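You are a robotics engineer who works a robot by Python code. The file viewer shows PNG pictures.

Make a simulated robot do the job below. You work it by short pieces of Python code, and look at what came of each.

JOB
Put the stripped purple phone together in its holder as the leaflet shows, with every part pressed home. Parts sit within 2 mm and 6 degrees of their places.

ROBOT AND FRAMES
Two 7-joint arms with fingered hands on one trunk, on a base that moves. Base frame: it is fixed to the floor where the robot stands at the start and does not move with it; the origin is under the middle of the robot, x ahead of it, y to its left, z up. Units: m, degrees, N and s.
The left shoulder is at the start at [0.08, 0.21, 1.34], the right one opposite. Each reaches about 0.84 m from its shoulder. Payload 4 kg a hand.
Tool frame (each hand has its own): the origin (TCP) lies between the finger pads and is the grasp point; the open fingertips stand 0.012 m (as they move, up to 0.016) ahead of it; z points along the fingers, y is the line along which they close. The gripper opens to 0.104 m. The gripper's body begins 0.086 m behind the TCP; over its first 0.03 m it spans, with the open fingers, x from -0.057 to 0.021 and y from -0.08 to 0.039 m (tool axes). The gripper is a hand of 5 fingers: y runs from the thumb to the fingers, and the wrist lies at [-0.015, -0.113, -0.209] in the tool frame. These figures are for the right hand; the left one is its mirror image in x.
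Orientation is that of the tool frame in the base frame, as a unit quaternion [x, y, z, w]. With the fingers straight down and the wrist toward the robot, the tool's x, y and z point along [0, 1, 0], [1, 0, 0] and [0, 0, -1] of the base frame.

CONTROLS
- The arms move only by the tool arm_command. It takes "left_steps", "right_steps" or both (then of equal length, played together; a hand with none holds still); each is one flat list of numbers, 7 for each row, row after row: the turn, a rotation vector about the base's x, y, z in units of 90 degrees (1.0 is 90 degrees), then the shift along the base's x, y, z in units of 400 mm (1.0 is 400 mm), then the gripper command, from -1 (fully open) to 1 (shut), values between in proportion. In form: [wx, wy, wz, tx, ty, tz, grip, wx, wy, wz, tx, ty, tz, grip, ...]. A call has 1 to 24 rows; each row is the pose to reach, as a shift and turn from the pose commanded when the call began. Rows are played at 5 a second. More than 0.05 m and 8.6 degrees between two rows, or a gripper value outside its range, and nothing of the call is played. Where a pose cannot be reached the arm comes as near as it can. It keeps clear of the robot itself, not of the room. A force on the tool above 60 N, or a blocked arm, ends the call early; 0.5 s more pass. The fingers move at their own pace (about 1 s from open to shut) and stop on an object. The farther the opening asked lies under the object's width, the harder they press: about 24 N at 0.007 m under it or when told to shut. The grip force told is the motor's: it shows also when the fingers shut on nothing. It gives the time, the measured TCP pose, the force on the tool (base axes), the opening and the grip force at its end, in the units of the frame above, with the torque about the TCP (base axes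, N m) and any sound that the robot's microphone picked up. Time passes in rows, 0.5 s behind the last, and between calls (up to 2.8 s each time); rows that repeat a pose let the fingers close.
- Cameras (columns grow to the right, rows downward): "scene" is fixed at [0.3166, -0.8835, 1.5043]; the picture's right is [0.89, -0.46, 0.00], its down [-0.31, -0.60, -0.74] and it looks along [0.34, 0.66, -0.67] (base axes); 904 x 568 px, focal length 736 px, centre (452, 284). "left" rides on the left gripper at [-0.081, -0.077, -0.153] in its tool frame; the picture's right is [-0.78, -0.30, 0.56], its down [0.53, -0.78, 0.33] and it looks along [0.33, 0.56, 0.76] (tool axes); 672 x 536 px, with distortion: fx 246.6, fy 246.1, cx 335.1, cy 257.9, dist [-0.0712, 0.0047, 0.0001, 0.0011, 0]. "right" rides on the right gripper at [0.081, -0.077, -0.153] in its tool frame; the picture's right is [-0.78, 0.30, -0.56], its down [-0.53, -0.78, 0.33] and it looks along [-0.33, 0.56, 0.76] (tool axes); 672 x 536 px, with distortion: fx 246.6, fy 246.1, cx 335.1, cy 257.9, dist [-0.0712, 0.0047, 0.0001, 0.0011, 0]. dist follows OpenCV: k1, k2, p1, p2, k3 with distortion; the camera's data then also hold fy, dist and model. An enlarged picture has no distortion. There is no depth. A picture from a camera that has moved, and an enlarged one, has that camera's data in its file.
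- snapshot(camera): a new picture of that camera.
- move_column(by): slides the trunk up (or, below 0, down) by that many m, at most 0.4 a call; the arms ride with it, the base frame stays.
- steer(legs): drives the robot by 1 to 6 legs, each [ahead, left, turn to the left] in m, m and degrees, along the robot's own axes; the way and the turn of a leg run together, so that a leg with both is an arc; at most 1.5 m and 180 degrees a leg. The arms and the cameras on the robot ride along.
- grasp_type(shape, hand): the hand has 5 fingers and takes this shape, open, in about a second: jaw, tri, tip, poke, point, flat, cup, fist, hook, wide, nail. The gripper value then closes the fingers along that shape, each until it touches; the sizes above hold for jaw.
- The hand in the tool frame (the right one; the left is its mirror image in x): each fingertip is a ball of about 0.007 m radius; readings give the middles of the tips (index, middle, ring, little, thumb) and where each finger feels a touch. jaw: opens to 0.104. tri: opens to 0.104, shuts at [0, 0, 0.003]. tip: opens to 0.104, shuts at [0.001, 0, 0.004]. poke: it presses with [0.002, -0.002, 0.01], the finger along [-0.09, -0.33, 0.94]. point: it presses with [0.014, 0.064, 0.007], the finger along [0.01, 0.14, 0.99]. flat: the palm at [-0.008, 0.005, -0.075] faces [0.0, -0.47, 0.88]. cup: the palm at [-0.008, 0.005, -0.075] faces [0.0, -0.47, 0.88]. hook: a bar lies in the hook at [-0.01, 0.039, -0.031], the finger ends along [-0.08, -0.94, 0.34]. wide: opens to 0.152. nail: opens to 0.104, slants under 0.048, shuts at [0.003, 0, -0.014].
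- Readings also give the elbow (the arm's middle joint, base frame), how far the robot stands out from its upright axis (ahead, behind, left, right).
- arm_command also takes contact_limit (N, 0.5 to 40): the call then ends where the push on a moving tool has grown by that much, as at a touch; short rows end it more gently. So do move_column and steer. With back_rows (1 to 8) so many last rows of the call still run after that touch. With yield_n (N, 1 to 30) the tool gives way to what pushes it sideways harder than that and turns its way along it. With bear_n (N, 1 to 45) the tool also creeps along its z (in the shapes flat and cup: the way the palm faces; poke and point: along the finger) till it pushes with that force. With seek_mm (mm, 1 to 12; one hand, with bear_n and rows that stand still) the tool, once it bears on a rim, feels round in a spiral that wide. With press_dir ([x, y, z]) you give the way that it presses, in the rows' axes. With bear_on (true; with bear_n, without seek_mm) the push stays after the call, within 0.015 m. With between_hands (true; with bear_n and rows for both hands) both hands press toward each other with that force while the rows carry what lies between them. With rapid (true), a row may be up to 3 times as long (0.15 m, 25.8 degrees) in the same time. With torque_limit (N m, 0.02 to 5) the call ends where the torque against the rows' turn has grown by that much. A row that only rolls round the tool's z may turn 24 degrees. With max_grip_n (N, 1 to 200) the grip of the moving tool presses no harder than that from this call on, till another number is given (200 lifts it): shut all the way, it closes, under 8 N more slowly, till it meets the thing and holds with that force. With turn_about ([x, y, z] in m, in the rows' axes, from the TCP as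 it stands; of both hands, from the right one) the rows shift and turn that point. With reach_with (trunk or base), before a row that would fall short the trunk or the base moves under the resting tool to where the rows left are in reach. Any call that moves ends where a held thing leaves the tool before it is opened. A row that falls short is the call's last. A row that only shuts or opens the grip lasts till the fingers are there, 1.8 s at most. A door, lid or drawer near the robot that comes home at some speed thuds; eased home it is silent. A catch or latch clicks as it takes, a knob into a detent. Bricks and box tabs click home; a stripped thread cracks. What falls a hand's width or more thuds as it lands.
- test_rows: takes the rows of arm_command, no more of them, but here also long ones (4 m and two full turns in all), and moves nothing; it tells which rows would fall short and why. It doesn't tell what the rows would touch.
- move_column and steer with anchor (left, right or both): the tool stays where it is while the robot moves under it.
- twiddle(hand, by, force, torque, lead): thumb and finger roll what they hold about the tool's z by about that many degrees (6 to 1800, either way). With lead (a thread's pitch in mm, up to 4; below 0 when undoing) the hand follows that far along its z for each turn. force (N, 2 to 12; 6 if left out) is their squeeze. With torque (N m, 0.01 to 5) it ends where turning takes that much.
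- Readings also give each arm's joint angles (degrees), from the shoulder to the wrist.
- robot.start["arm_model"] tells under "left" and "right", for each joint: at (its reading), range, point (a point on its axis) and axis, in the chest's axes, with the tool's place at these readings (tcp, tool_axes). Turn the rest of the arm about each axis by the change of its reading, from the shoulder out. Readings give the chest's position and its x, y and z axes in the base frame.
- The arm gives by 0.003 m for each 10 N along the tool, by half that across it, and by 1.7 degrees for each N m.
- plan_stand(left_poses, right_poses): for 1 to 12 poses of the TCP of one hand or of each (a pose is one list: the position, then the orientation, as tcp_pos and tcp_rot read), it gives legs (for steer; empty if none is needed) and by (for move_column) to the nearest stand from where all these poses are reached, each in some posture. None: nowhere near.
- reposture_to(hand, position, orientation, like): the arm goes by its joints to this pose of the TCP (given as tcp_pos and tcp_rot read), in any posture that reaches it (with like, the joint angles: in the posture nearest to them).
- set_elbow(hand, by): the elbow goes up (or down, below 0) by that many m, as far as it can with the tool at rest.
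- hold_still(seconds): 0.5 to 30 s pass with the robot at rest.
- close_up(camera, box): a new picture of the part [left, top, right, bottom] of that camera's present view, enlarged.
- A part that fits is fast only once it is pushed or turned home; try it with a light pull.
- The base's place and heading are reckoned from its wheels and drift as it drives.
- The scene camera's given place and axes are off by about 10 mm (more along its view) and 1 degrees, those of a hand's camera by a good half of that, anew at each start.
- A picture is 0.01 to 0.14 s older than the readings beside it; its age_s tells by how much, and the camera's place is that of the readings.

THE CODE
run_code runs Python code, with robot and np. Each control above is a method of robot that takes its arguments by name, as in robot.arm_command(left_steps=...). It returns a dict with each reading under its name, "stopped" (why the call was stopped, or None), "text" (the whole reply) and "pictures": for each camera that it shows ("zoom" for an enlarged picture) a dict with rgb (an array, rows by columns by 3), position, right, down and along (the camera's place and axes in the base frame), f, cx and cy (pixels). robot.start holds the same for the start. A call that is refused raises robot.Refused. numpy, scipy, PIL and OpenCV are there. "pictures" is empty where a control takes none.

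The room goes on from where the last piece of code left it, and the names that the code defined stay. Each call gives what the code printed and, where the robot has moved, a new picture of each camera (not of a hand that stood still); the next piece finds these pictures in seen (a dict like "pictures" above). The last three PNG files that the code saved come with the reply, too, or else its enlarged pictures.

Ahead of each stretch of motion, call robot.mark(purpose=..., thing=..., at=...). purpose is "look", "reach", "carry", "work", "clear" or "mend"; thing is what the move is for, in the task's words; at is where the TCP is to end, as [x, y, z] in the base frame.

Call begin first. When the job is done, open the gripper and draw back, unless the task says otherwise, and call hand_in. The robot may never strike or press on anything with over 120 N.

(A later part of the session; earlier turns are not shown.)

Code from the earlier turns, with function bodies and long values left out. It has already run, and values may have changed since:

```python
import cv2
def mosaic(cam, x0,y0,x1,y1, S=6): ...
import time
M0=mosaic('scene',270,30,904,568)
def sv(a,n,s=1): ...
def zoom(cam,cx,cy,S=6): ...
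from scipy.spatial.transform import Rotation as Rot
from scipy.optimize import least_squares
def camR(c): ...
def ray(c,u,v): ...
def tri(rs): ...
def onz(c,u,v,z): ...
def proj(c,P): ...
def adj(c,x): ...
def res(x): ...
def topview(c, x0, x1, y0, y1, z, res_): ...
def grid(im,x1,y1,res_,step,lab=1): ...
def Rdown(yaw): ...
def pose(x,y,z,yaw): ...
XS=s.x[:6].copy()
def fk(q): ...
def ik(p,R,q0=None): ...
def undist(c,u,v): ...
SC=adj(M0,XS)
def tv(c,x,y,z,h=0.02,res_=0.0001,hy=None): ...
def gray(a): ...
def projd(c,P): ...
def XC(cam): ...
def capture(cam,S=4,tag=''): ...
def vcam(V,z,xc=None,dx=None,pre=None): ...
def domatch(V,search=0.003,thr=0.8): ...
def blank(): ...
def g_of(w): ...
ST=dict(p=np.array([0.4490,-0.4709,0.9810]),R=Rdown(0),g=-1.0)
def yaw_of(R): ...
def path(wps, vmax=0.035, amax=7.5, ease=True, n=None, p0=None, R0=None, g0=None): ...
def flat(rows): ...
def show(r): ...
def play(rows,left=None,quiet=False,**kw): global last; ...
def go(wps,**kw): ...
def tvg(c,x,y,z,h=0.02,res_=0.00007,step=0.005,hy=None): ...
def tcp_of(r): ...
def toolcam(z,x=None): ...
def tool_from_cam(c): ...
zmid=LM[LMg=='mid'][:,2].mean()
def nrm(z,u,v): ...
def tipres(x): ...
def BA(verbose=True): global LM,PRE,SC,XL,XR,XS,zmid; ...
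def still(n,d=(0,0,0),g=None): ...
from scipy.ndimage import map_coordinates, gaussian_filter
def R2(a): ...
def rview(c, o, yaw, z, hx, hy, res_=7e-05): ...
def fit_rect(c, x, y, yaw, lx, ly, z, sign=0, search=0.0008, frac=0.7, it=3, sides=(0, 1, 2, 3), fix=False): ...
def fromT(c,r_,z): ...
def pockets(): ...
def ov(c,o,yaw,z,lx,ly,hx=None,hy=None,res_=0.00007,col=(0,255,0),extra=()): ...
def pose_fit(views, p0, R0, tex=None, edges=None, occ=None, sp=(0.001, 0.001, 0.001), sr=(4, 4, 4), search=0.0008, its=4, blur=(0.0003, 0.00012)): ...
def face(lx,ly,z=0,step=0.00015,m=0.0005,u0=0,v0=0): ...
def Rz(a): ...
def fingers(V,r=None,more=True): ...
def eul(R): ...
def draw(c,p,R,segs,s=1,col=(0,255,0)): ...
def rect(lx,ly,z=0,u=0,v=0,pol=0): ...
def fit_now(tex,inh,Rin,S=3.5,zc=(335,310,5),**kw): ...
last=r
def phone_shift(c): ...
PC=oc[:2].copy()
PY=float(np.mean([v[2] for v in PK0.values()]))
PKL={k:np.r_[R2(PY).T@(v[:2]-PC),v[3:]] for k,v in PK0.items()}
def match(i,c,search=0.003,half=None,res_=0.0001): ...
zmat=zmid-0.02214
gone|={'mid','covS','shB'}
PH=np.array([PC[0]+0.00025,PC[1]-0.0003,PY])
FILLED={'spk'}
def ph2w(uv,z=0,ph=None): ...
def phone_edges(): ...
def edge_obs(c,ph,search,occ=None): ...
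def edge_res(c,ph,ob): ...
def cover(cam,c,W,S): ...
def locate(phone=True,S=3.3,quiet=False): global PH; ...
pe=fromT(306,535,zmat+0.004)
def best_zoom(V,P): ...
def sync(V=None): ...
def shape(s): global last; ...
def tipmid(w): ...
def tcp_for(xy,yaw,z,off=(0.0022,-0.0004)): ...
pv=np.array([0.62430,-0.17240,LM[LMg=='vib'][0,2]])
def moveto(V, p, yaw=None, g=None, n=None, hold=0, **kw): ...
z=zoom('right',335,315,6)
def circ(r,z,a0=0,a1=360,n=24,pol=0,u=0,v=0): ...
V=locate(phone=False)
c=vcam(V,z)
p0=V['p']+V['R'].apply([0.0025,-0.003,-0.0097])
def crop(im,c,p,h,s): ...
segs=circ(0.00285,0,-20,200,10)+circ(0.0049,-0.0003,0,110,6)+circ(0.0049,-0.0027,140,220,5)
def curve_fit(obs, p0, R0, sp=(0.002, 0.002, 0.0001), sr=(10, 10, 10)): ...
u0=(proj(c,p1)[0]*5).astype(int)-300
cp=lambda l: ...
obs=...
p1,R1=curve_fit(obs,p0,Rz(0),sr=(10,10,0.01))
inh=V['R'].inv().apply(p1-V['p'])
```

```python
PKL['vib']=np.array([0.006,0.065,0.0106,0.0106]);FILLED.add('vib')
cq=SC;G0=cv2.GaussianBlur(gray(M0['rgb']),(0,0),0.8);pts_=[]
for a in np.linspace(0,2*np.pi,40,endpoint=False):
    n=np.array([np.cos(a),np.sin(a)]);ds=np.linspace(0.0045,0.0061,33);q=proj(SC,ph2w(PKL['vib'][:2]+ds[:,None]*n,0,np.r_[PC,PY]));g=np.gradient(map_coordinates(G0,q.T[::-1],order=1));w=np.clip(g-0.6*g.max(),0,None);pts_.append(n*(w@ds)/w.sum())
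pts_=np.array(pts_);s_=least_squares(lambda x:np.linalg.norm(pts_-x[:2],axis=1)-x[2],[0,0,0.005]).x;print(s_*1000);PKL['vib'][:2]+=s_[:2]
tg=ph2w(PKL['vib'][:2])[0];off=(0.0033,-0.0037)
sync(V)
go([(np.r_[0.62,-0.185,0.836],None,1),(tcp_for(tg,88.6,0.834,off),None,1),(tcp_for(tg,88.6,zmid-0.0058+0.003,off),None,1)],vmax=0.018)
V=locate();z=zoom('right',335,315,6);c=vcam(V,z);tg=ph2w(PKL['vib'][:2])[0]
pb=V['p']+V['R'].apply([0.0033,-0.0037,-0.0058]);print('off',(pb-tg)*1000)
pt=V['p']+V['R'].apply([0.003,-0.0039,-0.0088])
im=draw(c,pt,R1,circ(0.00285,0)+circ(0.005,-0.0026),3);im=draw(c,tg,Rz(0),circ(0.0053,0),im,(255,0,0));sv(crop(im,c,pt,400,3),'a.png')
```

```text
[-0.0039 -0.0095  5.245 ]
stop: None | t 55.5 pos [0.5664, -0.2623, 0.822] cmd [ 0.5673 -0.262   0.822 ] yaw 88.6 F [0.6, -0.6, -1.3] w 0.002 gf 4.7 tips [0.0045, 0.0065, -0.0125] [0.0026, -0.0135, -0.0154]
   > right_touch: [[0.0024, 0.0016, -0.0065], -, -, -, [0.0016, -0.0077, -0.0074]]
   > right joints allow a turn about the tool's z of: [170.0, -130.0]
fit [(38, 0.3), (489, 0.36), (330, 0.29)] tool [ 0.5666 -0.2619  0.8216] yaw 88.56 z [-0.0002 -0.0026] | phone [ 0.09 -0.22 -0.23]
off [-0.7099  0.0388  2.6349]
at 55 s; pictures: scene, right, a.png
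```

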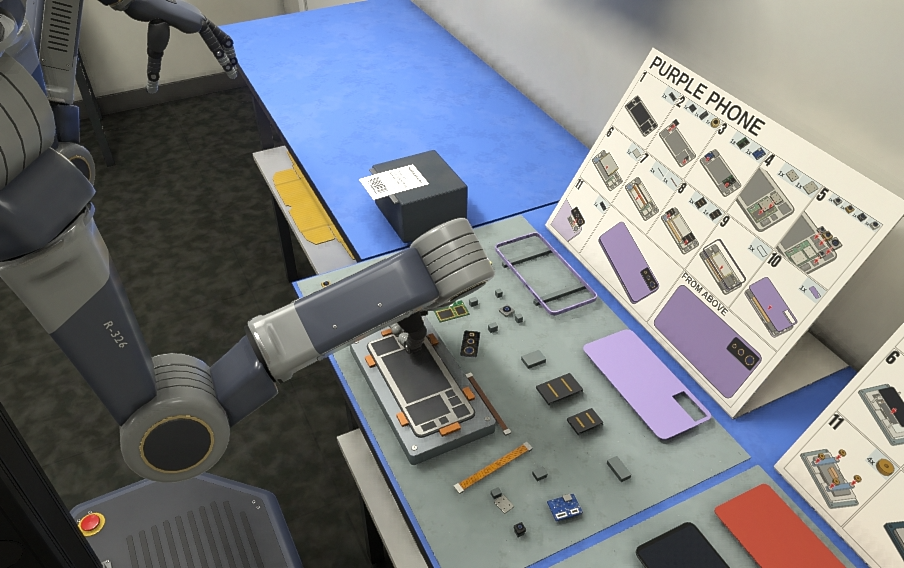

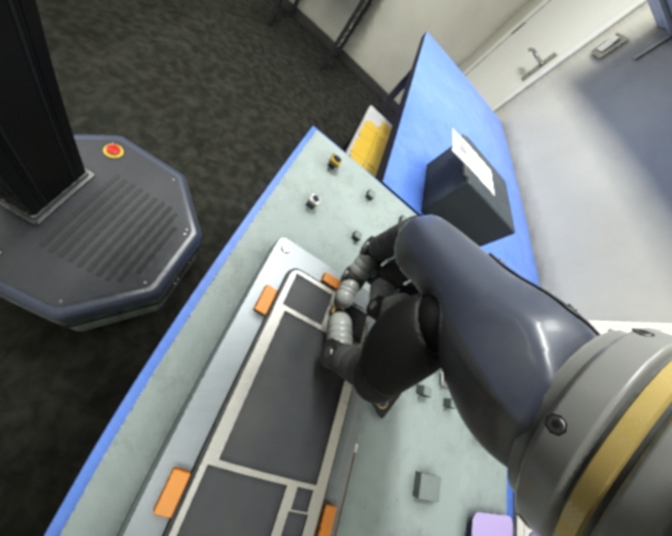

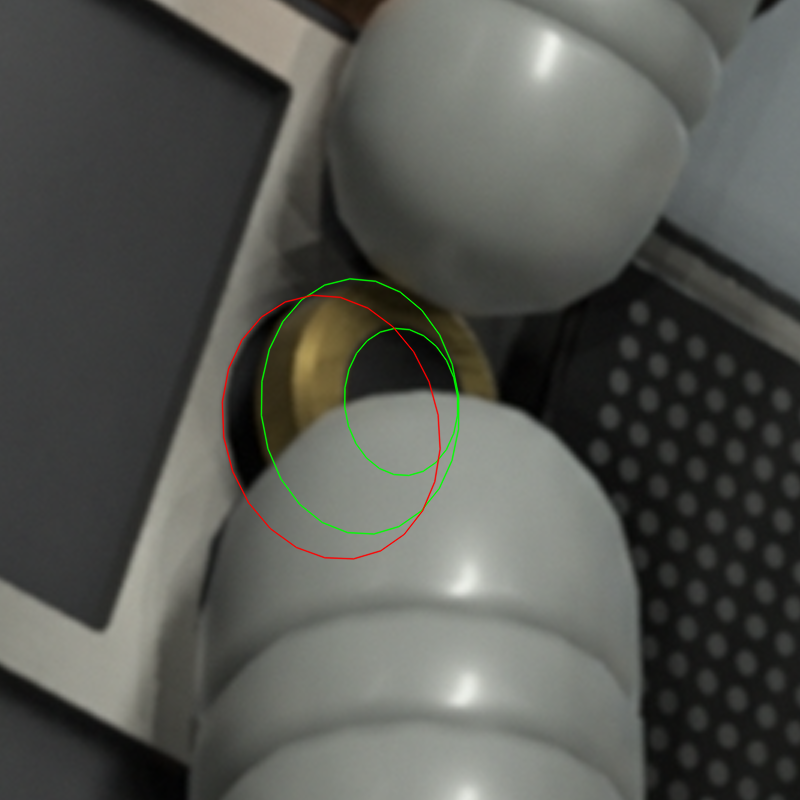

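```python
sync(V);d=np.array([0.00075,-0.0001])
r=play([[0,0,0,*d,-0.0012,1]]+still(3,(*d,-0.0025)),bear_n=2)
V=locate();z=zoom('right',335,315,6);c=vcam(V,z);tg=ph2w(PKL['vib'][:2])[0]
pb=V['p']+V['R'].apply([0.0033,-0.0037,-0.0058]);print('off',(pb-tg)*1000)
pt=V['p']+V['R'].apply([0.003,-0.0039,-0.0088])
im=draw(c,pt,R1,circ(0.00285,0),3);im=draw(c,tg,Rz(0),circ(0.0053,0),im,(255,0,0));sv(crop(im,c,pt,300,3),'a.png')
```

```text
stop: None | t 56.4 pos [0.5663, -0.2606, 0.8184] cmd [ 0.5674 -0.262   0.8184] yaw 88.6 F [0.4, -0.5, 3.1] w 0.0021 gf 5.2 tips [0.0045, 0.0057, -0.0132] [0.0022, -0.0125, -0.014]
   > right_mean force: [-0.19, 0.15, 2.31]
   > right_touch: [[0.0035, 0.0044, -0.0077], -, -, -, [0.0023, -0.008, -0.0074]]
   > right joints allow a turn about the tool's z of: [170.0, -130.0]
fit [(38, 0.29), (450, 0.4), (327, 0.33)] tool [ 0.5671 -0.2615  0.8179] yaw 88.57 z [ 0.0002 -0.0022] | phone [ 0.04 -0.15 -0.2 ]
off [-0.2269  0.3529 -1.015 ]
at 56 s; pictures: scene, right, a.png
```

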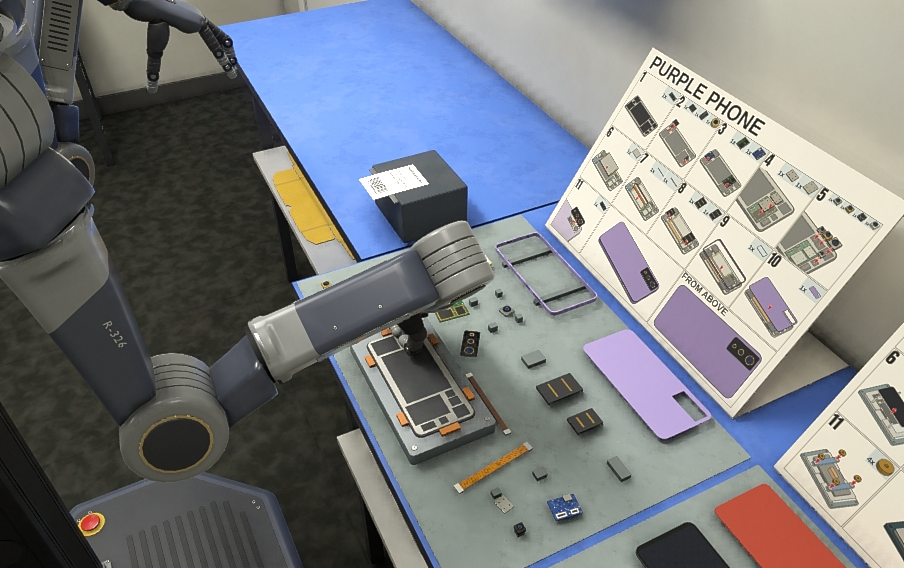

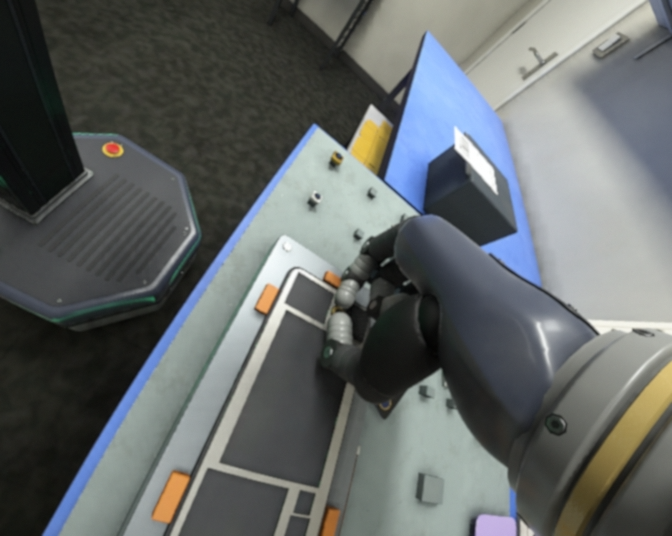

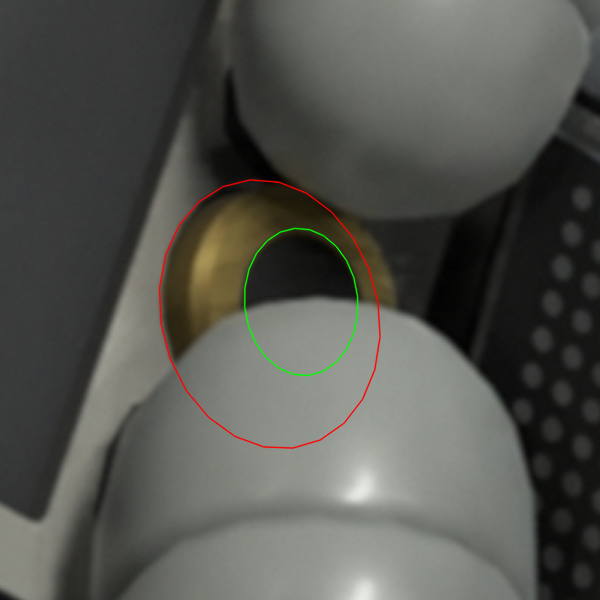

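```python
PART={}
def define(name,x,y,yaw,lx,ly,zt,h,bev=0.0001,sign=1,sides=(0,1),search=0.0008,fix=True):
    par,e=fit_rect(SC,x,y,yaw,lx-2*bev,ly-2*bev,zt,sign=sign,sides=sides,fix=fix,search=search)
    PART[name]=dict(p=np.r_[par[:2],zt],yaw=par[2],lx=lx,ly=ly,h=h);print(name,np.round(par*[1000,1000,1,1000,1000],2),'%.3f'%e);return PART[name]
E=define('ear',pe[0],pe[1]+0.0005,-14.5,0.016,0.009,zmat+0.004,0.004)
g=g_of(0.011)
robot.mark(purpose='clear',thing='vibration motor',at=[0.567,-0.262,0.835])
play([[0,0,0,0,0,0.0003,g],[0,0,0,0,0,0.001,g],[0,0,0,0,0,0.006,g]],quiet=True);sync()
ye=E['yaw']+90
robot.mark(purpose='reach',thing='earpiece',at=list(tcp_for(E['p'],ye,zmat-0.0065)))
go([(np.r_[0.575,-0.255,0.836],None,None),(tcp_for(E['p'],ye,0.83),ye,g_of(0.015)),(tcp_for(E['p'],ye,zmat+0.001),None,None)],vmax=0.02)
V=locate();z=zoom('right',335,315,5);c=vcam(V,z)
cs=adj(zoom('scene',412,345,6),XS)
sv(np.hstack([ov(c,E['p'],E['yaw'],E['p'][2],0.016,0.009,0.014,0.025),ov(cs,ph2w(PKL['vib'][:2])[0],PH[2],zmid+0.0015,0.01,0.01,0.014,0.014)]),'a.png')
```

```text
ear [ 658.28 -188.74  -15.32   15.8     8.8 ] 0.021
stop: None | t 60.5 pos [0.6622, -0.1891, 0.8037] cmd [ 0.6605 -0.1889  0.8036] yaw 74.7 F [0.5, -0.1, -0.6] w 0.0144 gf 0.0 tips [0.0028, 0.0148, -0.0129] [0.0015, -0.0152, -0.0141]
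   > right joints allow a turn about the tool's z of: [210.0, -70.0]
fit [(46, 0.34), (101, 0.26), (347, 0.24)] tool [ 0.6619 -0.1895  0.8028] yaw 74.74 z [-0.0065 -0.0045] | phone [ 0.09 -0.21 -0.23]
at 61 s; pictures: scene, right, a.png
```

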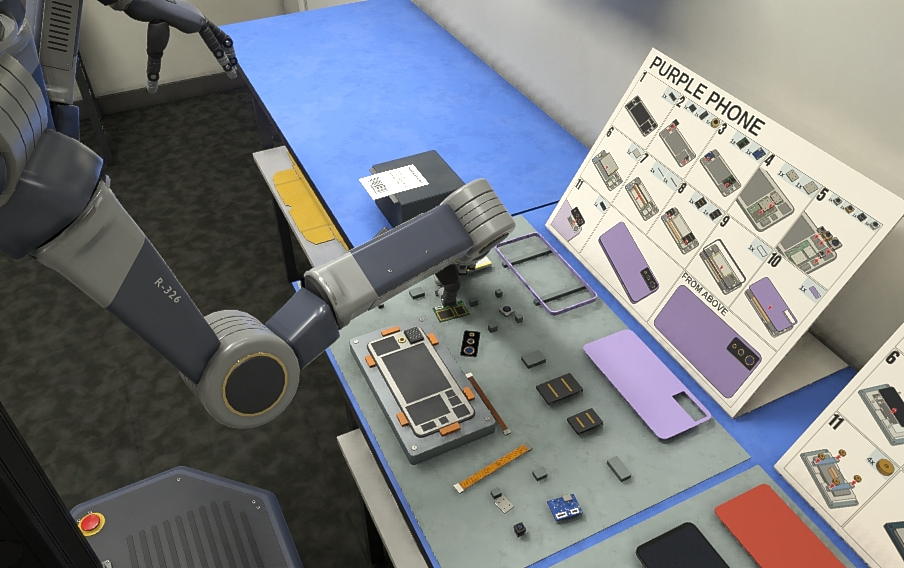

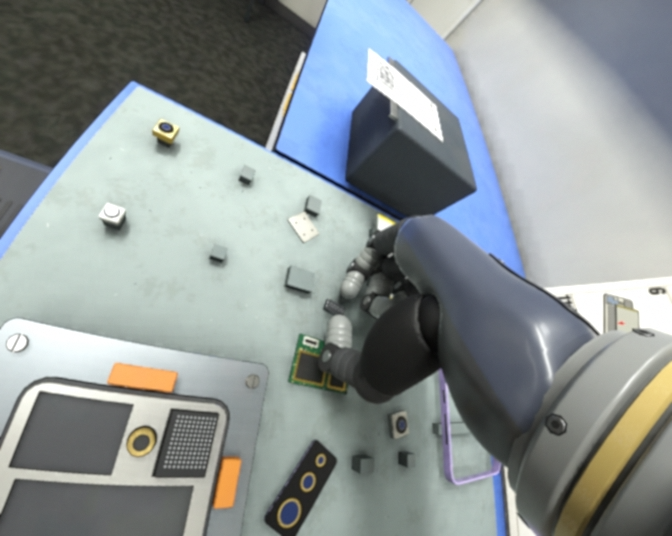

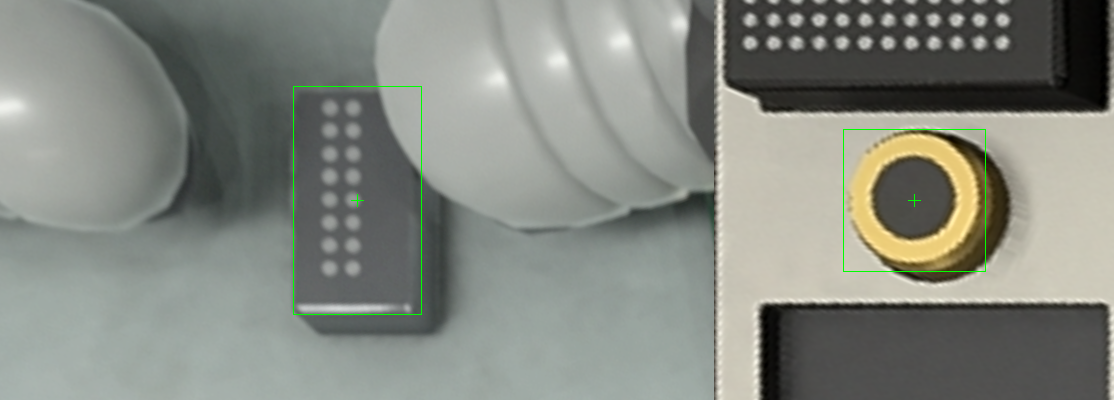

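```python
moveto(V,tcp_for(E['p'],ye,zmat-0.0075+0.0013,(0.0028,-0.0005)),yaw=ye,n=3)
play(still(1,g=1),max_grip_n=5)
Vg=locate(phone=False);zg=zoom('right',335,315,6)
robot.mark(purpose='carry',thing='earpiece',at=[0.538,-0.402,0.817])
play([[0,0,0,0,0,0.008*k,1] for k in (0.4,1.2,2.2,3.2)])
z=zoom('right',335,315,6)
sv(np.hstack([zg['rgb'][130:400,200:500],z['rgb'][130:400,200:500]]),'a.png',2)
```

```text
stop: None | t 61.6 pos [0.6606, -0.1888, 0.7965] cmd [ 0.6611 -0.189   0.7964] yaw 74.7 F [0.0, 0.1, 0.2] w 0.0144 gf 0.1 tips [0.0028, 0.0148, -0.0129] [0.0015, -0.0152, -0.0141]
   > right joints allow a turn about the tool's z of: [200.0, -70.0]
stop: None | t 62.9 pos [0.6601, -0.1885, 0.7966] cmd [ 0.6611 -0.189   0.7964] yaw 74.7 F [-0.3, -0.6, 0.8] w 0.0034 gf 4.8 tips [0.0042, 0.0072, -0.0134] [0.0036, -0.0129, -0.0149]
   > right_mean force: [0.43, -0.09, 0.61]
   > right_touch: [[0.0014, 0.002, -0.0077], -, -, -, [0.0002, -0.0066, -0.0083]]
   > right joints allow a turn about the tool's z of: [200.0, -70.0]
fit [(50, 0.2)] tool [ 0.6607 -0.1889  0.7966] yaw 74.77 z [-0.0059 -0.0049] | phone [ 0.09 -0.21 -0.23]
stop: None | t 64.0 pos [0.6603, -0.1891, 0.8216] cmd [ 0.6611 -0.189   0.822 ] yaw 74.7 F [-0.5, 0.1, -0.3] w 0.0033 gf 5.0 tips [0.0042, 0.0072, -0.0134] [0.0022, -0.0119, -0.0153]
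   > right_touch: [[-0.001, 0.0016, -0.0076], -, -, -, [-0.0014, -0.0074, -0.0073]]
   > right joints allow a turn about the tool's z of: [220.0, -80.0]
at 64 s; pictures: scene, right, a.png
```

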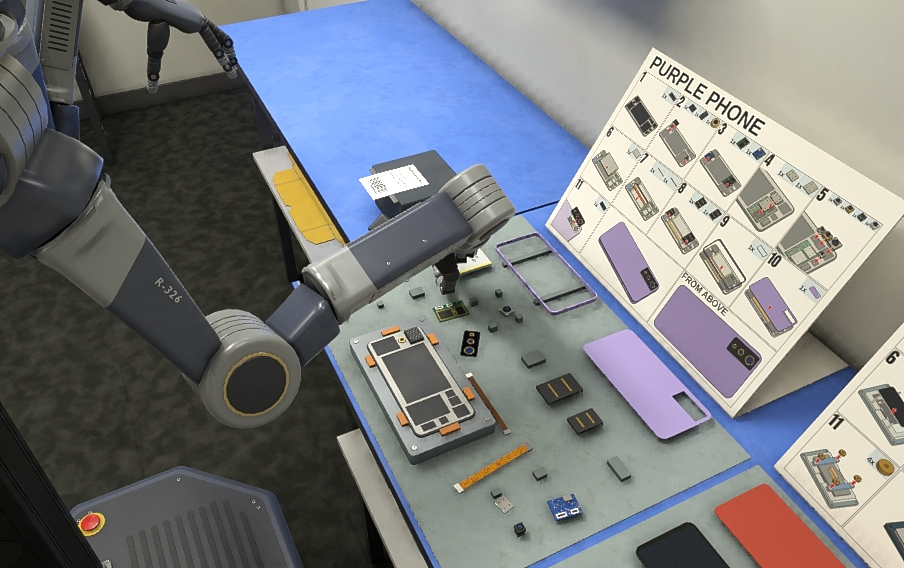

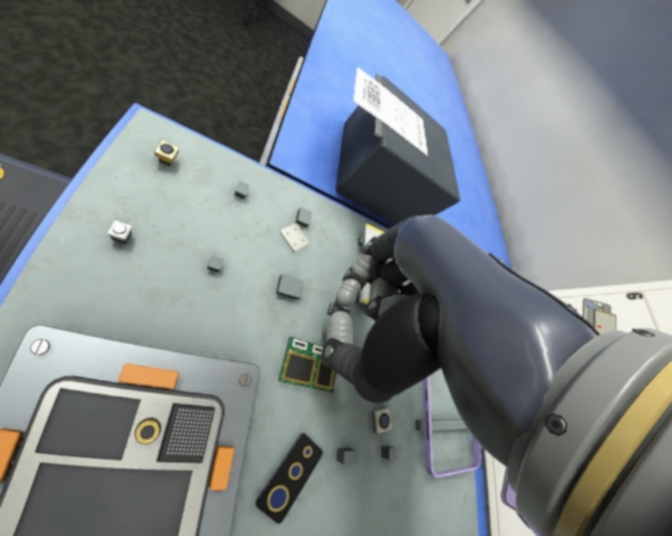

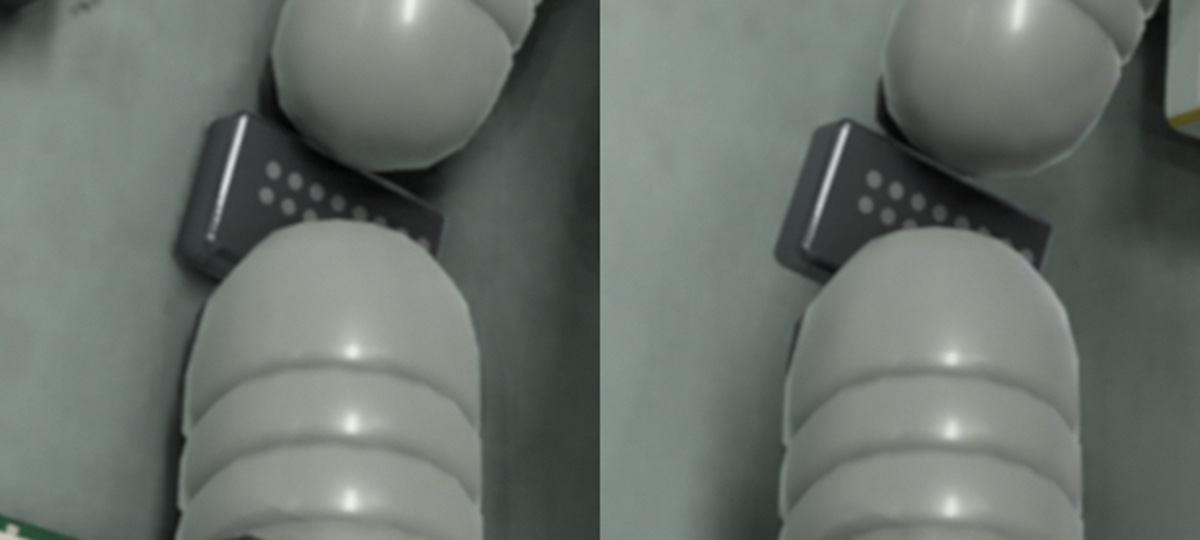

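```python
def handcam(V,z):
    c=vcam(V,V['zs'][0]);c=dict(c);c.pop('_g',None)
    for k in('rgb','f','cx','cy'): c[k]=z[k]
    return c
def texof(name,m=0.0008,**k):
    P=PART[name];return (face(P['lx'],P['ly'],m=m,**k),SC,P['p'],Rz(P['yaw']))
def sil(name,c,p,R,bev=0.0003):
    # silhouette edges of a box for this camera
    P=PART[name];lx,ly,h=P['lx'],P['ly'],P['h'];v=R.inv().apply(c['position']-p);out=[]
    top=rect(lx-bev,ly-bev,-bev/2);bot=rect(lx-bev,ly-bev,-h+bev/2)
    for k,n in enumerate(((0,1),(-1,0),(0,-1),(1,0))): out.append(bot[k] if v[:2]@n>0 else top[k])
    return out
def inhand_fit(name,V,c,inh,Rin,usetex=True,useedge=True,zfix=0.00002,sr=(4,4,4),extra=(),search=0.0008,sxy=0.001):
    p0=V['p']+V['R'].apply(inh);R0=V['R']*Rin;vs=[c]+list(extra)
    p,R=pose_fit(vs,p0,R0,tex=texof(name) if usetex else None,edges=[sil(name,cc,p0,R0) for cc in vs] if useedge else None,occ=fingers(V),sp=(sxy,sxy,zfix),sr=sr,search=search)
    inh=V['R'].inv().apply(p-V['p']);print(name,'in hand',np.round(inh*1000,2),'ypr',eul(R));return p,R,inh,V['R'].inv()*R
def box(name):
    P=PART[name];return rect(P['lx']-0.0004,P['ly']-0.0004,0)+rect(P['lx'],P['ly'],-P['h'])
c=handcam(Vg,z)
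p1,R1,inh,Rin=inhand_fit('ear',Vg,c,[0.0025,-0.0028,-0.0099],Vg['R'].inv()*Rz(E['yaw']))
sv(crop(draw(c,p1,R1,box('ear'),3),c,p1,280,3),'a.png')
def aim(name,inh,Rin,target,yaw,above):
    # tool pose that puts the part's underside 'above' over target, with the part's yaw
    ty=yaw-eul(Rdown(0)*Rin)[0];R=Rdown(ty);b=np.array(inh)+Rin.apply([0,0,-PART[name]['h']])
    return np.array(target)+[0,0,above]-R.apply(b),ty
tp,ty=aim('ear',inh,Rin,ph2w(PKL['ear'][:2])[0],PH[2],0.003);print(tp,ty)
rows=path([(np.r_[0.645,-0.215,0.842],None,1),(np.r_[tp[:2]+[0.008,0.015],0.840],ty,1),(np.r_[tp[:2],0.831],None,1),(tp,None,1)],vmax=0.028);print(robot.test_rows(right_steps=flat(rows))['text'][:100])
```

```text
[(('tex', 0, 1591), 0.77), (('edge', 0, 27), 1.3)]
ear in hand [ 2.41 -2.95 -9.9 ] ypr [-24.43  -3.31 -11.79]
[ 0.5359 -0.3986  0.8218] 96.80470084578805
every row is in reach
right fingertips at the last pose, as now bent (base frame): [[0.53, -0.392, 0
at 64 s; pictures: scene, a.png
```

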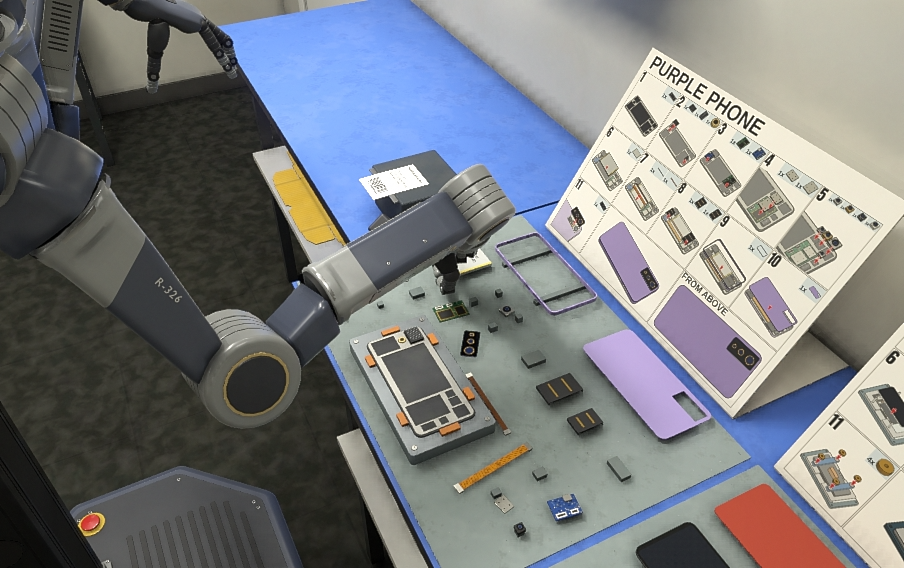

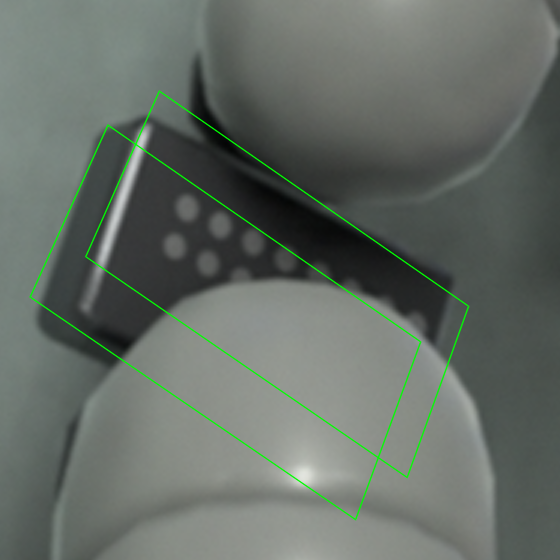

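```python
def vis(c,W,occ):
    ok=np.ones(len(W),bool);o=np.array(c['position']);d=W-o;L=np.linalg.norm(d,axis=1);d=d/L[:,None]
    for q,rad in occ: ok&=~((np.linalg.norm(np.cross(d,q-o),axis=1)<rad)&(d@(q-o)<L+rad*0.3))
    uv=proj(c,W);H,Wd=c['rgb'].shape[:2];return ok&(uv[:,0]>3)&(uv[:,0]<Wd-3)&(uv[:,1]>3)&(uv[:,1]<H-3)
def coarse(name,c,p0,R0,occ,rng_=0.003,usetex=True,step=0.00025,yaws=(-3,-1.5,0,1.5,3),segs=None):
    Lg=np.log(c['rgb'].astype(np.float32)+15);s=c['f']/np.linalg.norm(p0-c['position'])
    B=cv2.GaussianBlur(Lg,(0,0),0.00015*s);gx=cv2.Sobel(B,cv2.CV_32F,1,0);gy=cv2.Sobel(B,cv2.CV_32F,0,1)
    G=Lg.mean(2);HP=cv2.GaussianBlur(G,(0,0),0.0002*s)-cv2.GaussianBlur(G,(0,0),0.001*s)
    P_=PART[name];stp=max(0.0003,np.sqrt(P_['lx']*P_['ly']/2500))
    if usetex:
        P,cr,pr,Rr=texof(name,step=stp);uv=proj(cr,pr+Rr.apply(P));a=(uv.min(0)-40).astype(int);e=(uv.max(0)+40).astype(int)
        G0=np.log(cr['rgb'][a[1]:e[1],a[0]:e[0]].astype(np.float32)+15).mean(2);s0=cr['f']/np.linalg.norm(pr-cr['position'])
        I0=map_coordinates(cv2.GaussianBlur(G0,(0,0),0.0002*s0)-cv2.GaussianBlur(G0,(0,0),0.001*s0),(uv-a).T[::-1],order=1)
    segs=segs or sil(name,c,p0,R0);EP=np.concatenate([np.array(a)+(np.array(b)-a)*np.linspace(.05,.95,14)[:,None] for a,b,_ in segs]);ED=np.concatenate([np.tile(np.array(b)-a,(14,1)) for a,b,_ in segs])
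    best=[]
    for yw in yaws:
        R=Rz(yw)*R0;We=p0+R.apply(EP);tt=proj(c,We+R.apply(ED)*0.01)-proj(c,We);tt/=np.linalg.norm(tt,axis=1)[:,None]
        if usetex: Wt=p0+R.apply(P)
        for dx in np.arange(-rng_,rng_+1e-9,step):
            for dy in np.arange(-rng_,rng_+1e-9,step):
                d=np.array([dx,dy,0]);ok=vis(c,We+d,occ);uv=np.round(proj(c,We+d)[ok]).astype(int)
                g=np.linalg.norm(-gx[uv[:,1],uv[:,0]]*tt[ok,1:]+gy[uv[:,1],uv[:,0]]*tt[ok,:1],axis=1);sc=np.minimum(g/0.8,1).sum()/(ok.sum()+8)
                if usetex:
                    ok=vis(c,Wt+d,occ)
                    if ok.sum()>30: uv=np.round(proj(c,Wt+d)[ok]).astype(int);sc+=np.corrcoef(HP[uv[:,1],uv[:,0]],I0[ok])[0,1]
                best.append((sc,dx,dy,yw))
    best.sort(reverse=True);sc,dx,dy,yw=best[0];print('coarse',np.round([sc,dx*1000,dy*1000,yw],2));return p0+[dx,dy,0],Rz(yw)*R0
def fingers(V,r=None):
    r=r or last;ti=np.array(r['right_fingertips'][0]);tt=np.array(r['right_fingertips'][4]);o=[]
    for s_ in np.linspace(0,1,4): o+=[(ti+s_*np.array([0,0.0145,-0.006]),0.0082),(tt+s_*np.array([0,-0.023,-0.008]),0.0092)]
    return [(V['p']+V['R'].apply(q),rad) for q,rad in o]
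def inhand_fit(name,V,c,inh,Rin,usetex=True,useedge=True,zfix=0.00002,sr=(2,2,3),extra=(),search=0.0005,sxy=0.001,rng_=0.0025,occ=(),yaws=(-3,-1.5,0,1.5,3)):
    p0=V['p']+V['R'].apply(inh);R0=V['R']*Rin;vs=[c]+list(extra);oc=fingers(V)+list(occ)
    if rng_: p0,R0=coarse(name,c,p0,R0,oc,rng_,usetex,yaws=yaws)
    p,R=pose_fit(vs,p0,R0,tex=texof(name) if usetex else None,edges=[sil(name,cc,p0,R0) for cc in vs] if useedge else None,occ=oc,sp=(sxy,sxy,zfix),sr=sr,search=search,blur=(0.0002,0.00012))
    inh=V['R'].inv().apply(p-V['p']);print(name,'in hand',np.round(inh*1000,2),'ypr',eul(R));return p,R,inh,V['R'].inv()*R
t=time.time()
p1,R1,inh,Rin=inhand_fit('ear',Vg,c,[0.0025,-0.0028,-0.0099],Vg['R'].inv()*Rz(E['yaw']));print(time.time()-t)
sv(crop(draw(c,p1,R1,box('ear'),3),c,p1,280,3),'a.png')
```

```text
coarse [ 1.32 -0.25 -1.    3.  ]
[(('tex', 0, 1045), 0.7), (('edge', 0, 19), 0.54)]
ear in hand [ 2.44 -4.   -9.89] ypr [-12.96  -4.6    3.06]
4.985257625579834
at 64 s; pictures: a.png
```

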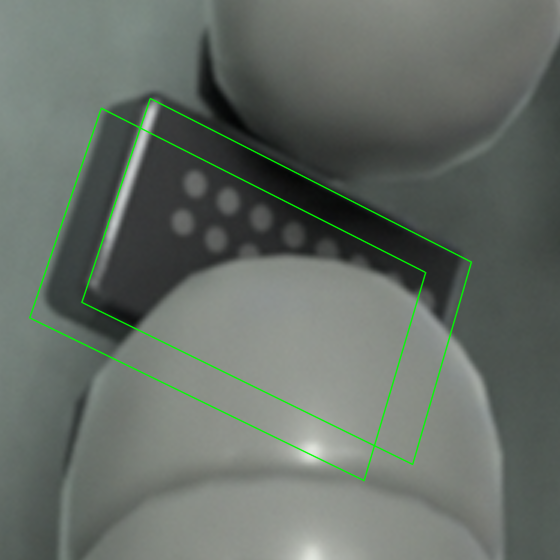

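```python
tp,ty=aim('ear',inh,Rin,ph2w(PKL['ear'][:2])[0],PH[2],0.003);print(tp,ty)
go([(np.r_[0.645,-0.215,0.842],None,1),(np.r_[tp[:2]+[0.008,0.015],0.840],ty,1),(np.r_[tp[:2],0.831],None,1),(tp,None,1)],vmax=0.028)
def check(name,inh,Rin,pocket=None,z=0,zc=(335,312,6),h=300,s=3,**kw):
    global c,V,p1,R1
    V=locate();c=vcam(V,zoom('right',*zc));pk=PKL[pocket or name];tg=ph2w(pk[:2],z)[0]
    p1,R1,inh,Rin=inhand_fit(name,V,c,inh,Rin,**kw);b=p1+R1.apply([0,0,-PART[name]['h']])
    print('off mm',np.round((b-tg)*1000,2),'yaw off %.2f'%(eul(R1)[0]-PH[2]))
    im=draw(c,p1,R1,box(name),s);im=draw(c,tg,Rz(PH[2]),rect(pk[2],pk[3]),im,(255,0,0));sv(crop(im,c,p1,h,s),'a.png')
    return inh,Rin,b-tg,eul(R1)[0]-PH[2]
inh,Rin,off,dyaw=check('ear',inh,Rin,rng_=0.001)
```

```text
[ 0.5368 -0.3989  0.8219] 86.50470084578805
stop: None | t 67.0 pos [0.5361, -0.3996, 0.8227] cmd [ 0.5368 -0.3989  0.8219] yaw 86.6 F [-0.7, -0.5, 0.5] w 0.0033 gf 4.6 tips [0.0042, 0.0072, -0.0134] [0.0022, -0.0119, -0.0153]
   > right_touch: [[-0.0013, 0.0021, -0.0067], -, -, -, [-0.0007, -0.0068, -0.0071]]
   > right joints allow a turn about the tool's z of: [190.0, -120.0]
fit [(62, 0.41), (312, 1.07), (77, 0.38)] tool [ 0.5363 -0.3996  0.8224] yaw 86.52 z [-0.0062 -0.0037] | phone [ 0.08 -0.21 -0.24]
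coarse [1.38 0.   0.25 3.  ]
[(('tex', 0, 1038), 0.62), (('edge', 0, 33), 0.5)]
ear in hand [ 2.52 -3.97 -9.87] ypr [ 2.29 -2.63 10.52]
off mm [-0.58 -0.27  3.57] yaw off 3.81
at 67 s; pictures: scene, right, a.png
```

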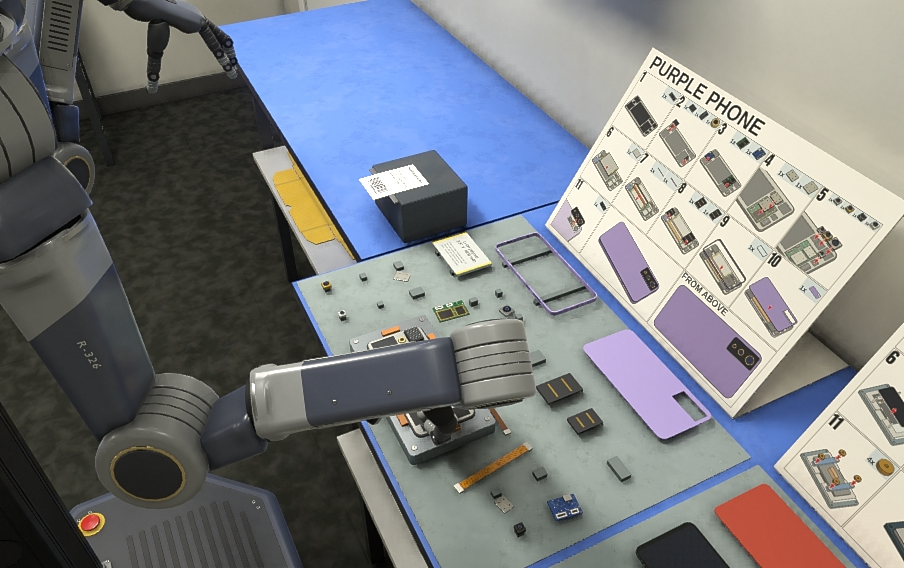

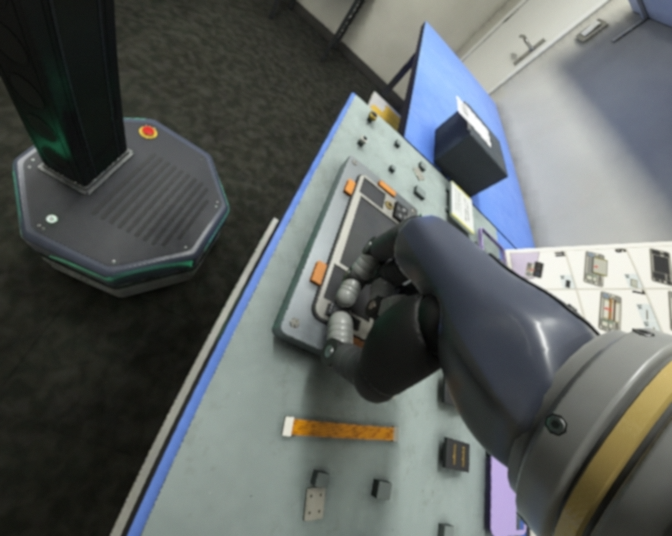

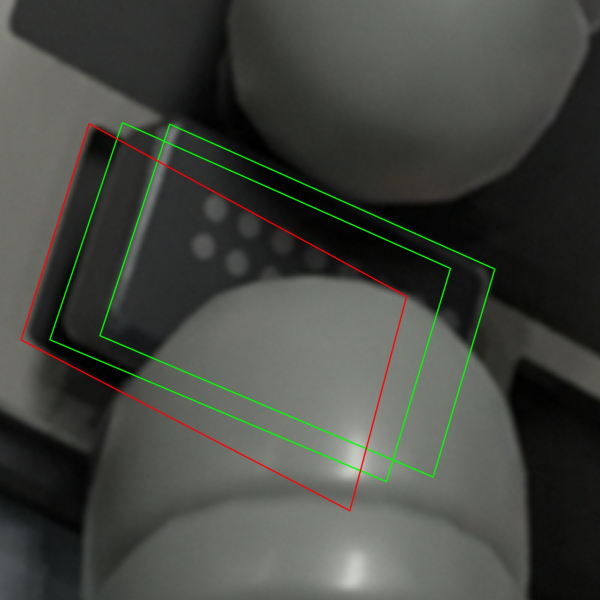

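```python
def vcrop(c,x0,y0,w,h,s,gam=0.7):
    global CR
    CR=(x0,y0,s);im=cv2.resize(c['rgb'][y0:y0+h,x0:x0+w],None,fx=s,fy=s,interpolation=cv2.INTER_CUBIC);return (255*(im/255.)**gam).astype(np.uint8)
def cp(l,cr=None):
    x0,y0,s=cr or CR;return (np.array(l,float)+0.5)/s-0.5+[x0,y0]
cl=handcam(Vg,z)
sv(vcrop(cl,275,175,170,115,6),'a.png')
```

```text
at 67 s; pictures: a.png
```

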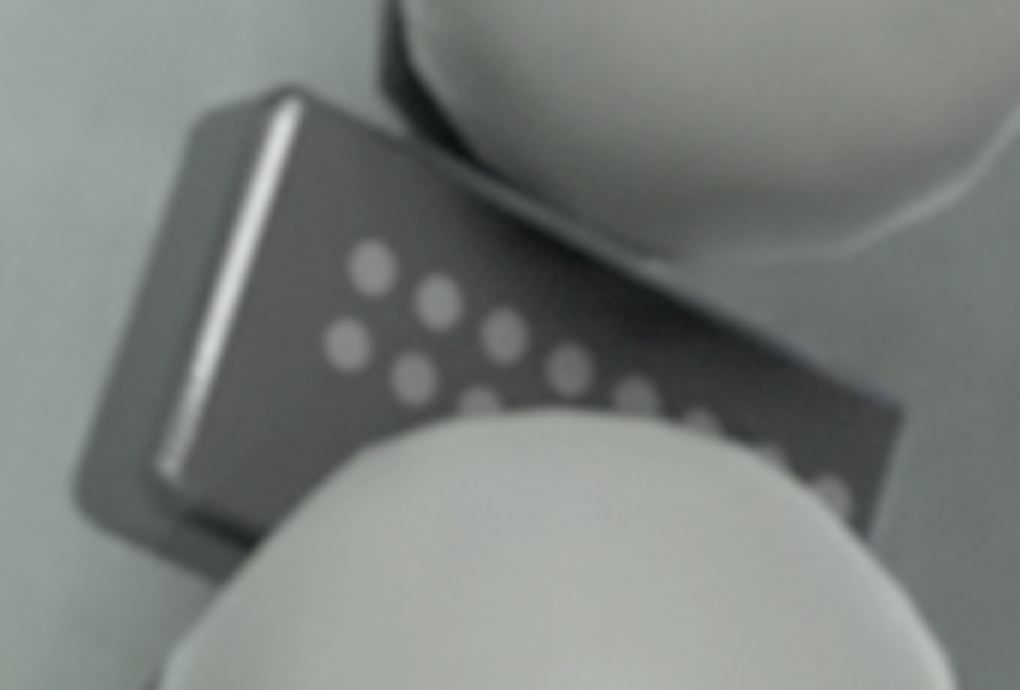

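```python
def mfit(pts_,curves,p0,R0,sp=(0.002,0.002,0.0001),sr=(10,10,10)):
    def f(x):
        r=[];T=lambda c,P:proj(c,p0+x[:3]+(R0*Rot.from_rotvec(x[3:])).apply(np.array(P,float)))
        for c,P,px in pts_: r+=list(((T(c,P)-px)/(c['f']/np.linalg.norm(p0-c['position']))/0.0001).ravel())
        for c,segs,px in curves:
            A_=T(c,[s[0] for s in segs]);B_=T(c,[s[1] for s in segs]);s=c['f']/np.linalg.norm(p0-c['position']);D=B_-A_;L=np.linalg.norm(D,axis=1)
            for q in np.atleast_2d(px):
                t=np.clip(((q-A_)*D).sum(1)/L**2,0,1);j=np.argmin(np.linalg.norm(A_+t[:,None]*D-q,axis=1))
                r.append((D[j,0]*(q-A_[j])[1]-D[j,1]*(q-A_[j])[0])/L[j]/s/0.0001)
        return np.r_[r,x[:3]/sp,x[3:]/np.radians(sr)]
    s=least_squares(f,np.zeros(6),loss='soft_l1',x_scale=[1e-3]*3+[0.1]*3);print('res(0.1mm)',np.round(s.fun[:-6],1))
    return p0+s.x[:3],R0*Rot.from_rotvec(s.x[3:])
mm=lambda l:np.array(l,float)/1000
bot=rect(0.016,0.009,-0.0035);top=rect(0.0155,0.0085,-0.0001)
P_=mm([(-4.76,1.96,0),(-3.15,1.96,0),(-1.54,1.96,0),(0.07,1.96,0),(1.68,1.96,0),(6.5,1.96,0),(-4.76,0.32,0),(-3.15,0.32,0)])
pl,Rl=mfit([(cl,P_,cp([(372,268),(437,301),(503,335),(569,368),(633,402),(828,502),(348,344),(413,378)]))],
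[(cl,[bot[1]],cp([(190,135),(135,300),(78,480)])),(cl,[bot[2]],cp([(100,530),(200,578)])),(cl,[top[0]],cp([(320,97),(760,330),(880,392)])),(cl,[top[3]],cp([(898,430),(872,520)])),(cl,[rect(0.0155,0.0085,-0.00025)[1]],cp([(285,115),(235,280),(178,445)]))],Vg['p']+Vg['R'].apply([0.0025,-0.004,-0.0099]),Rz(-15))
inh=Vg['R'].inv().apply(pl-Vg['p']);Rin=Vg['R'].inv()*Rl;print(inh,eul(Rl))
def offset(name,V,inh,Rin,pocket=None,z=0):
    p=V['p']+V['R'].apply(inh);R=V['R']*Rin;b=p+R.apply([0,0,-PART[name]['h']]);tg=ph2w(PKL[pocket or name][:2],z)[0]
    print('off mm',np.round((b-tg)*1000,2),'yaw off %.2f'%(eul(R)[0]-PH[2]),'tilt',eul(R)[1:]);return p,R,b-tg,eul(R)[0]-PH[2]
p1,R1,off,dyaw=offset('ear',V,inh,Rin)
im=draw(c,p1,R1,box('ear')+sum([circ(0.0005,0,n=8,u=q[0],v=q[1]) for q in P_],[]),3);im=draw(c,ph2w(PKL['ear'][:2])[0],Rz(PH[2]),rect(*PKL['ear'][2:]),im,(255,0,0));sv(crop(im,c,p1,280,3),'a.png')
```

```text
res(0.1mm) [ 2.1 -0.3  2.  -0.2  1.7 -0.4  1.3 -0.5  1.2 -0.8 -0.4 -1.6  1.3  0.3  1.4  0.1 -0.7 -1.6 -3.2 -1.7 -1.9  1.8  1.   1.  -0.3  0.2  0.3 -1.5 -1.9]
[ 0.0026 -0.0039 -0.0099] [-11.4   -0.73   9.38]
off mm [-0.88 -0.32  3.56] yaw off 1.71 tilt [1.27 9.46]
at 67 s; pictures: a.png
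```

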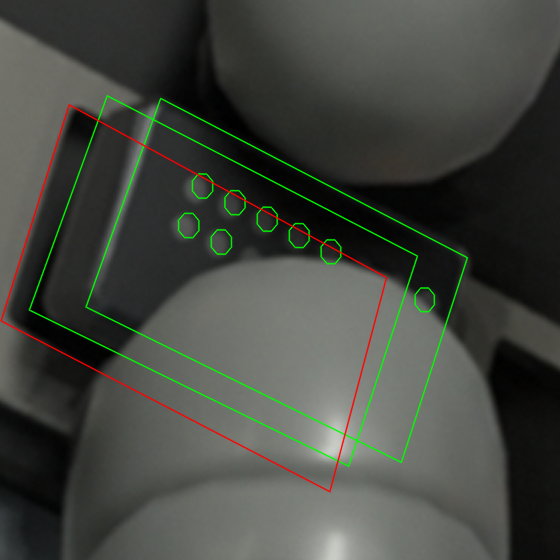

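```python
def lower(V,off,dyaw,inh,depth,F=2,n=3):
    # cancel the seen offset, turning about the part, and sink with a light push
    sync(V);Rr=Rz(-dyaw);a=V['R'].apply(inh);d=-np.array(off[:2])+(a-Rr.apply(a))[:2];w=[0,0,np.radians(-dyaw)]
    return play([[*w,*d,-depth*0.45,ST['g']]]+[[*w,*d,-depth,ST['g']]]*n,bear_n=F)
lower(V,off*[0.9,1,1],dyaw,inh,0.003)
V=locate();c=vcam(V,zoom('right',335,312,6));p1,R1,off,dyaw=offset('ear',V,inh,Rin)
im=draw(c,p1,R1,sum([circ(0.0005,0,n=8,u=q[0],v=q[1]) for q in P_],[]),3);im=draw(c,ph2w(PKL['ear'][:2])[0],Rz(PH[2]),rect(*PKL['ear'][2:]),im,(255,0,0));sv((255*(crop(im,c,p1,300,3)/255.)**0.7).astype(np.uint8),'a.png')
```

```text
stop: None | t 67.9 pos [0.537, -0.3989, 0.8179] cmd [ 0.5372 -0.3994  0.8179] yaw 85.0 F [-0.4, -0.9, 0.4] w 0.0033 gf 5.3 tips [0.0042, 0.0072, -0.0134] [0.0022, -0.0119, -0.0153]
   > right_mean force: [0.18, 0.01, 0.68]
   > right_touch: [[-0.0004, 0.0019, -0.0079], -, -, -, [-0.0007, -0.0069, -0.008]]
   > right joints allow a turn about the tool's z of: [190.0, -120.0]
fit [(50, 0.62), (291, 1.16), (81, 0.37)] tool [ 0.5371 -0.3992  0.8178] yaw 85.01 z [-0.0071 -0.0041] | phone [ 0.07 -0.2  -0.26]
off mm [-0.14  0.17 -1.04] yaw off 0.21 tilt [1.06 9.46]
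at 68 s; pictures: scene, right, a.png
```

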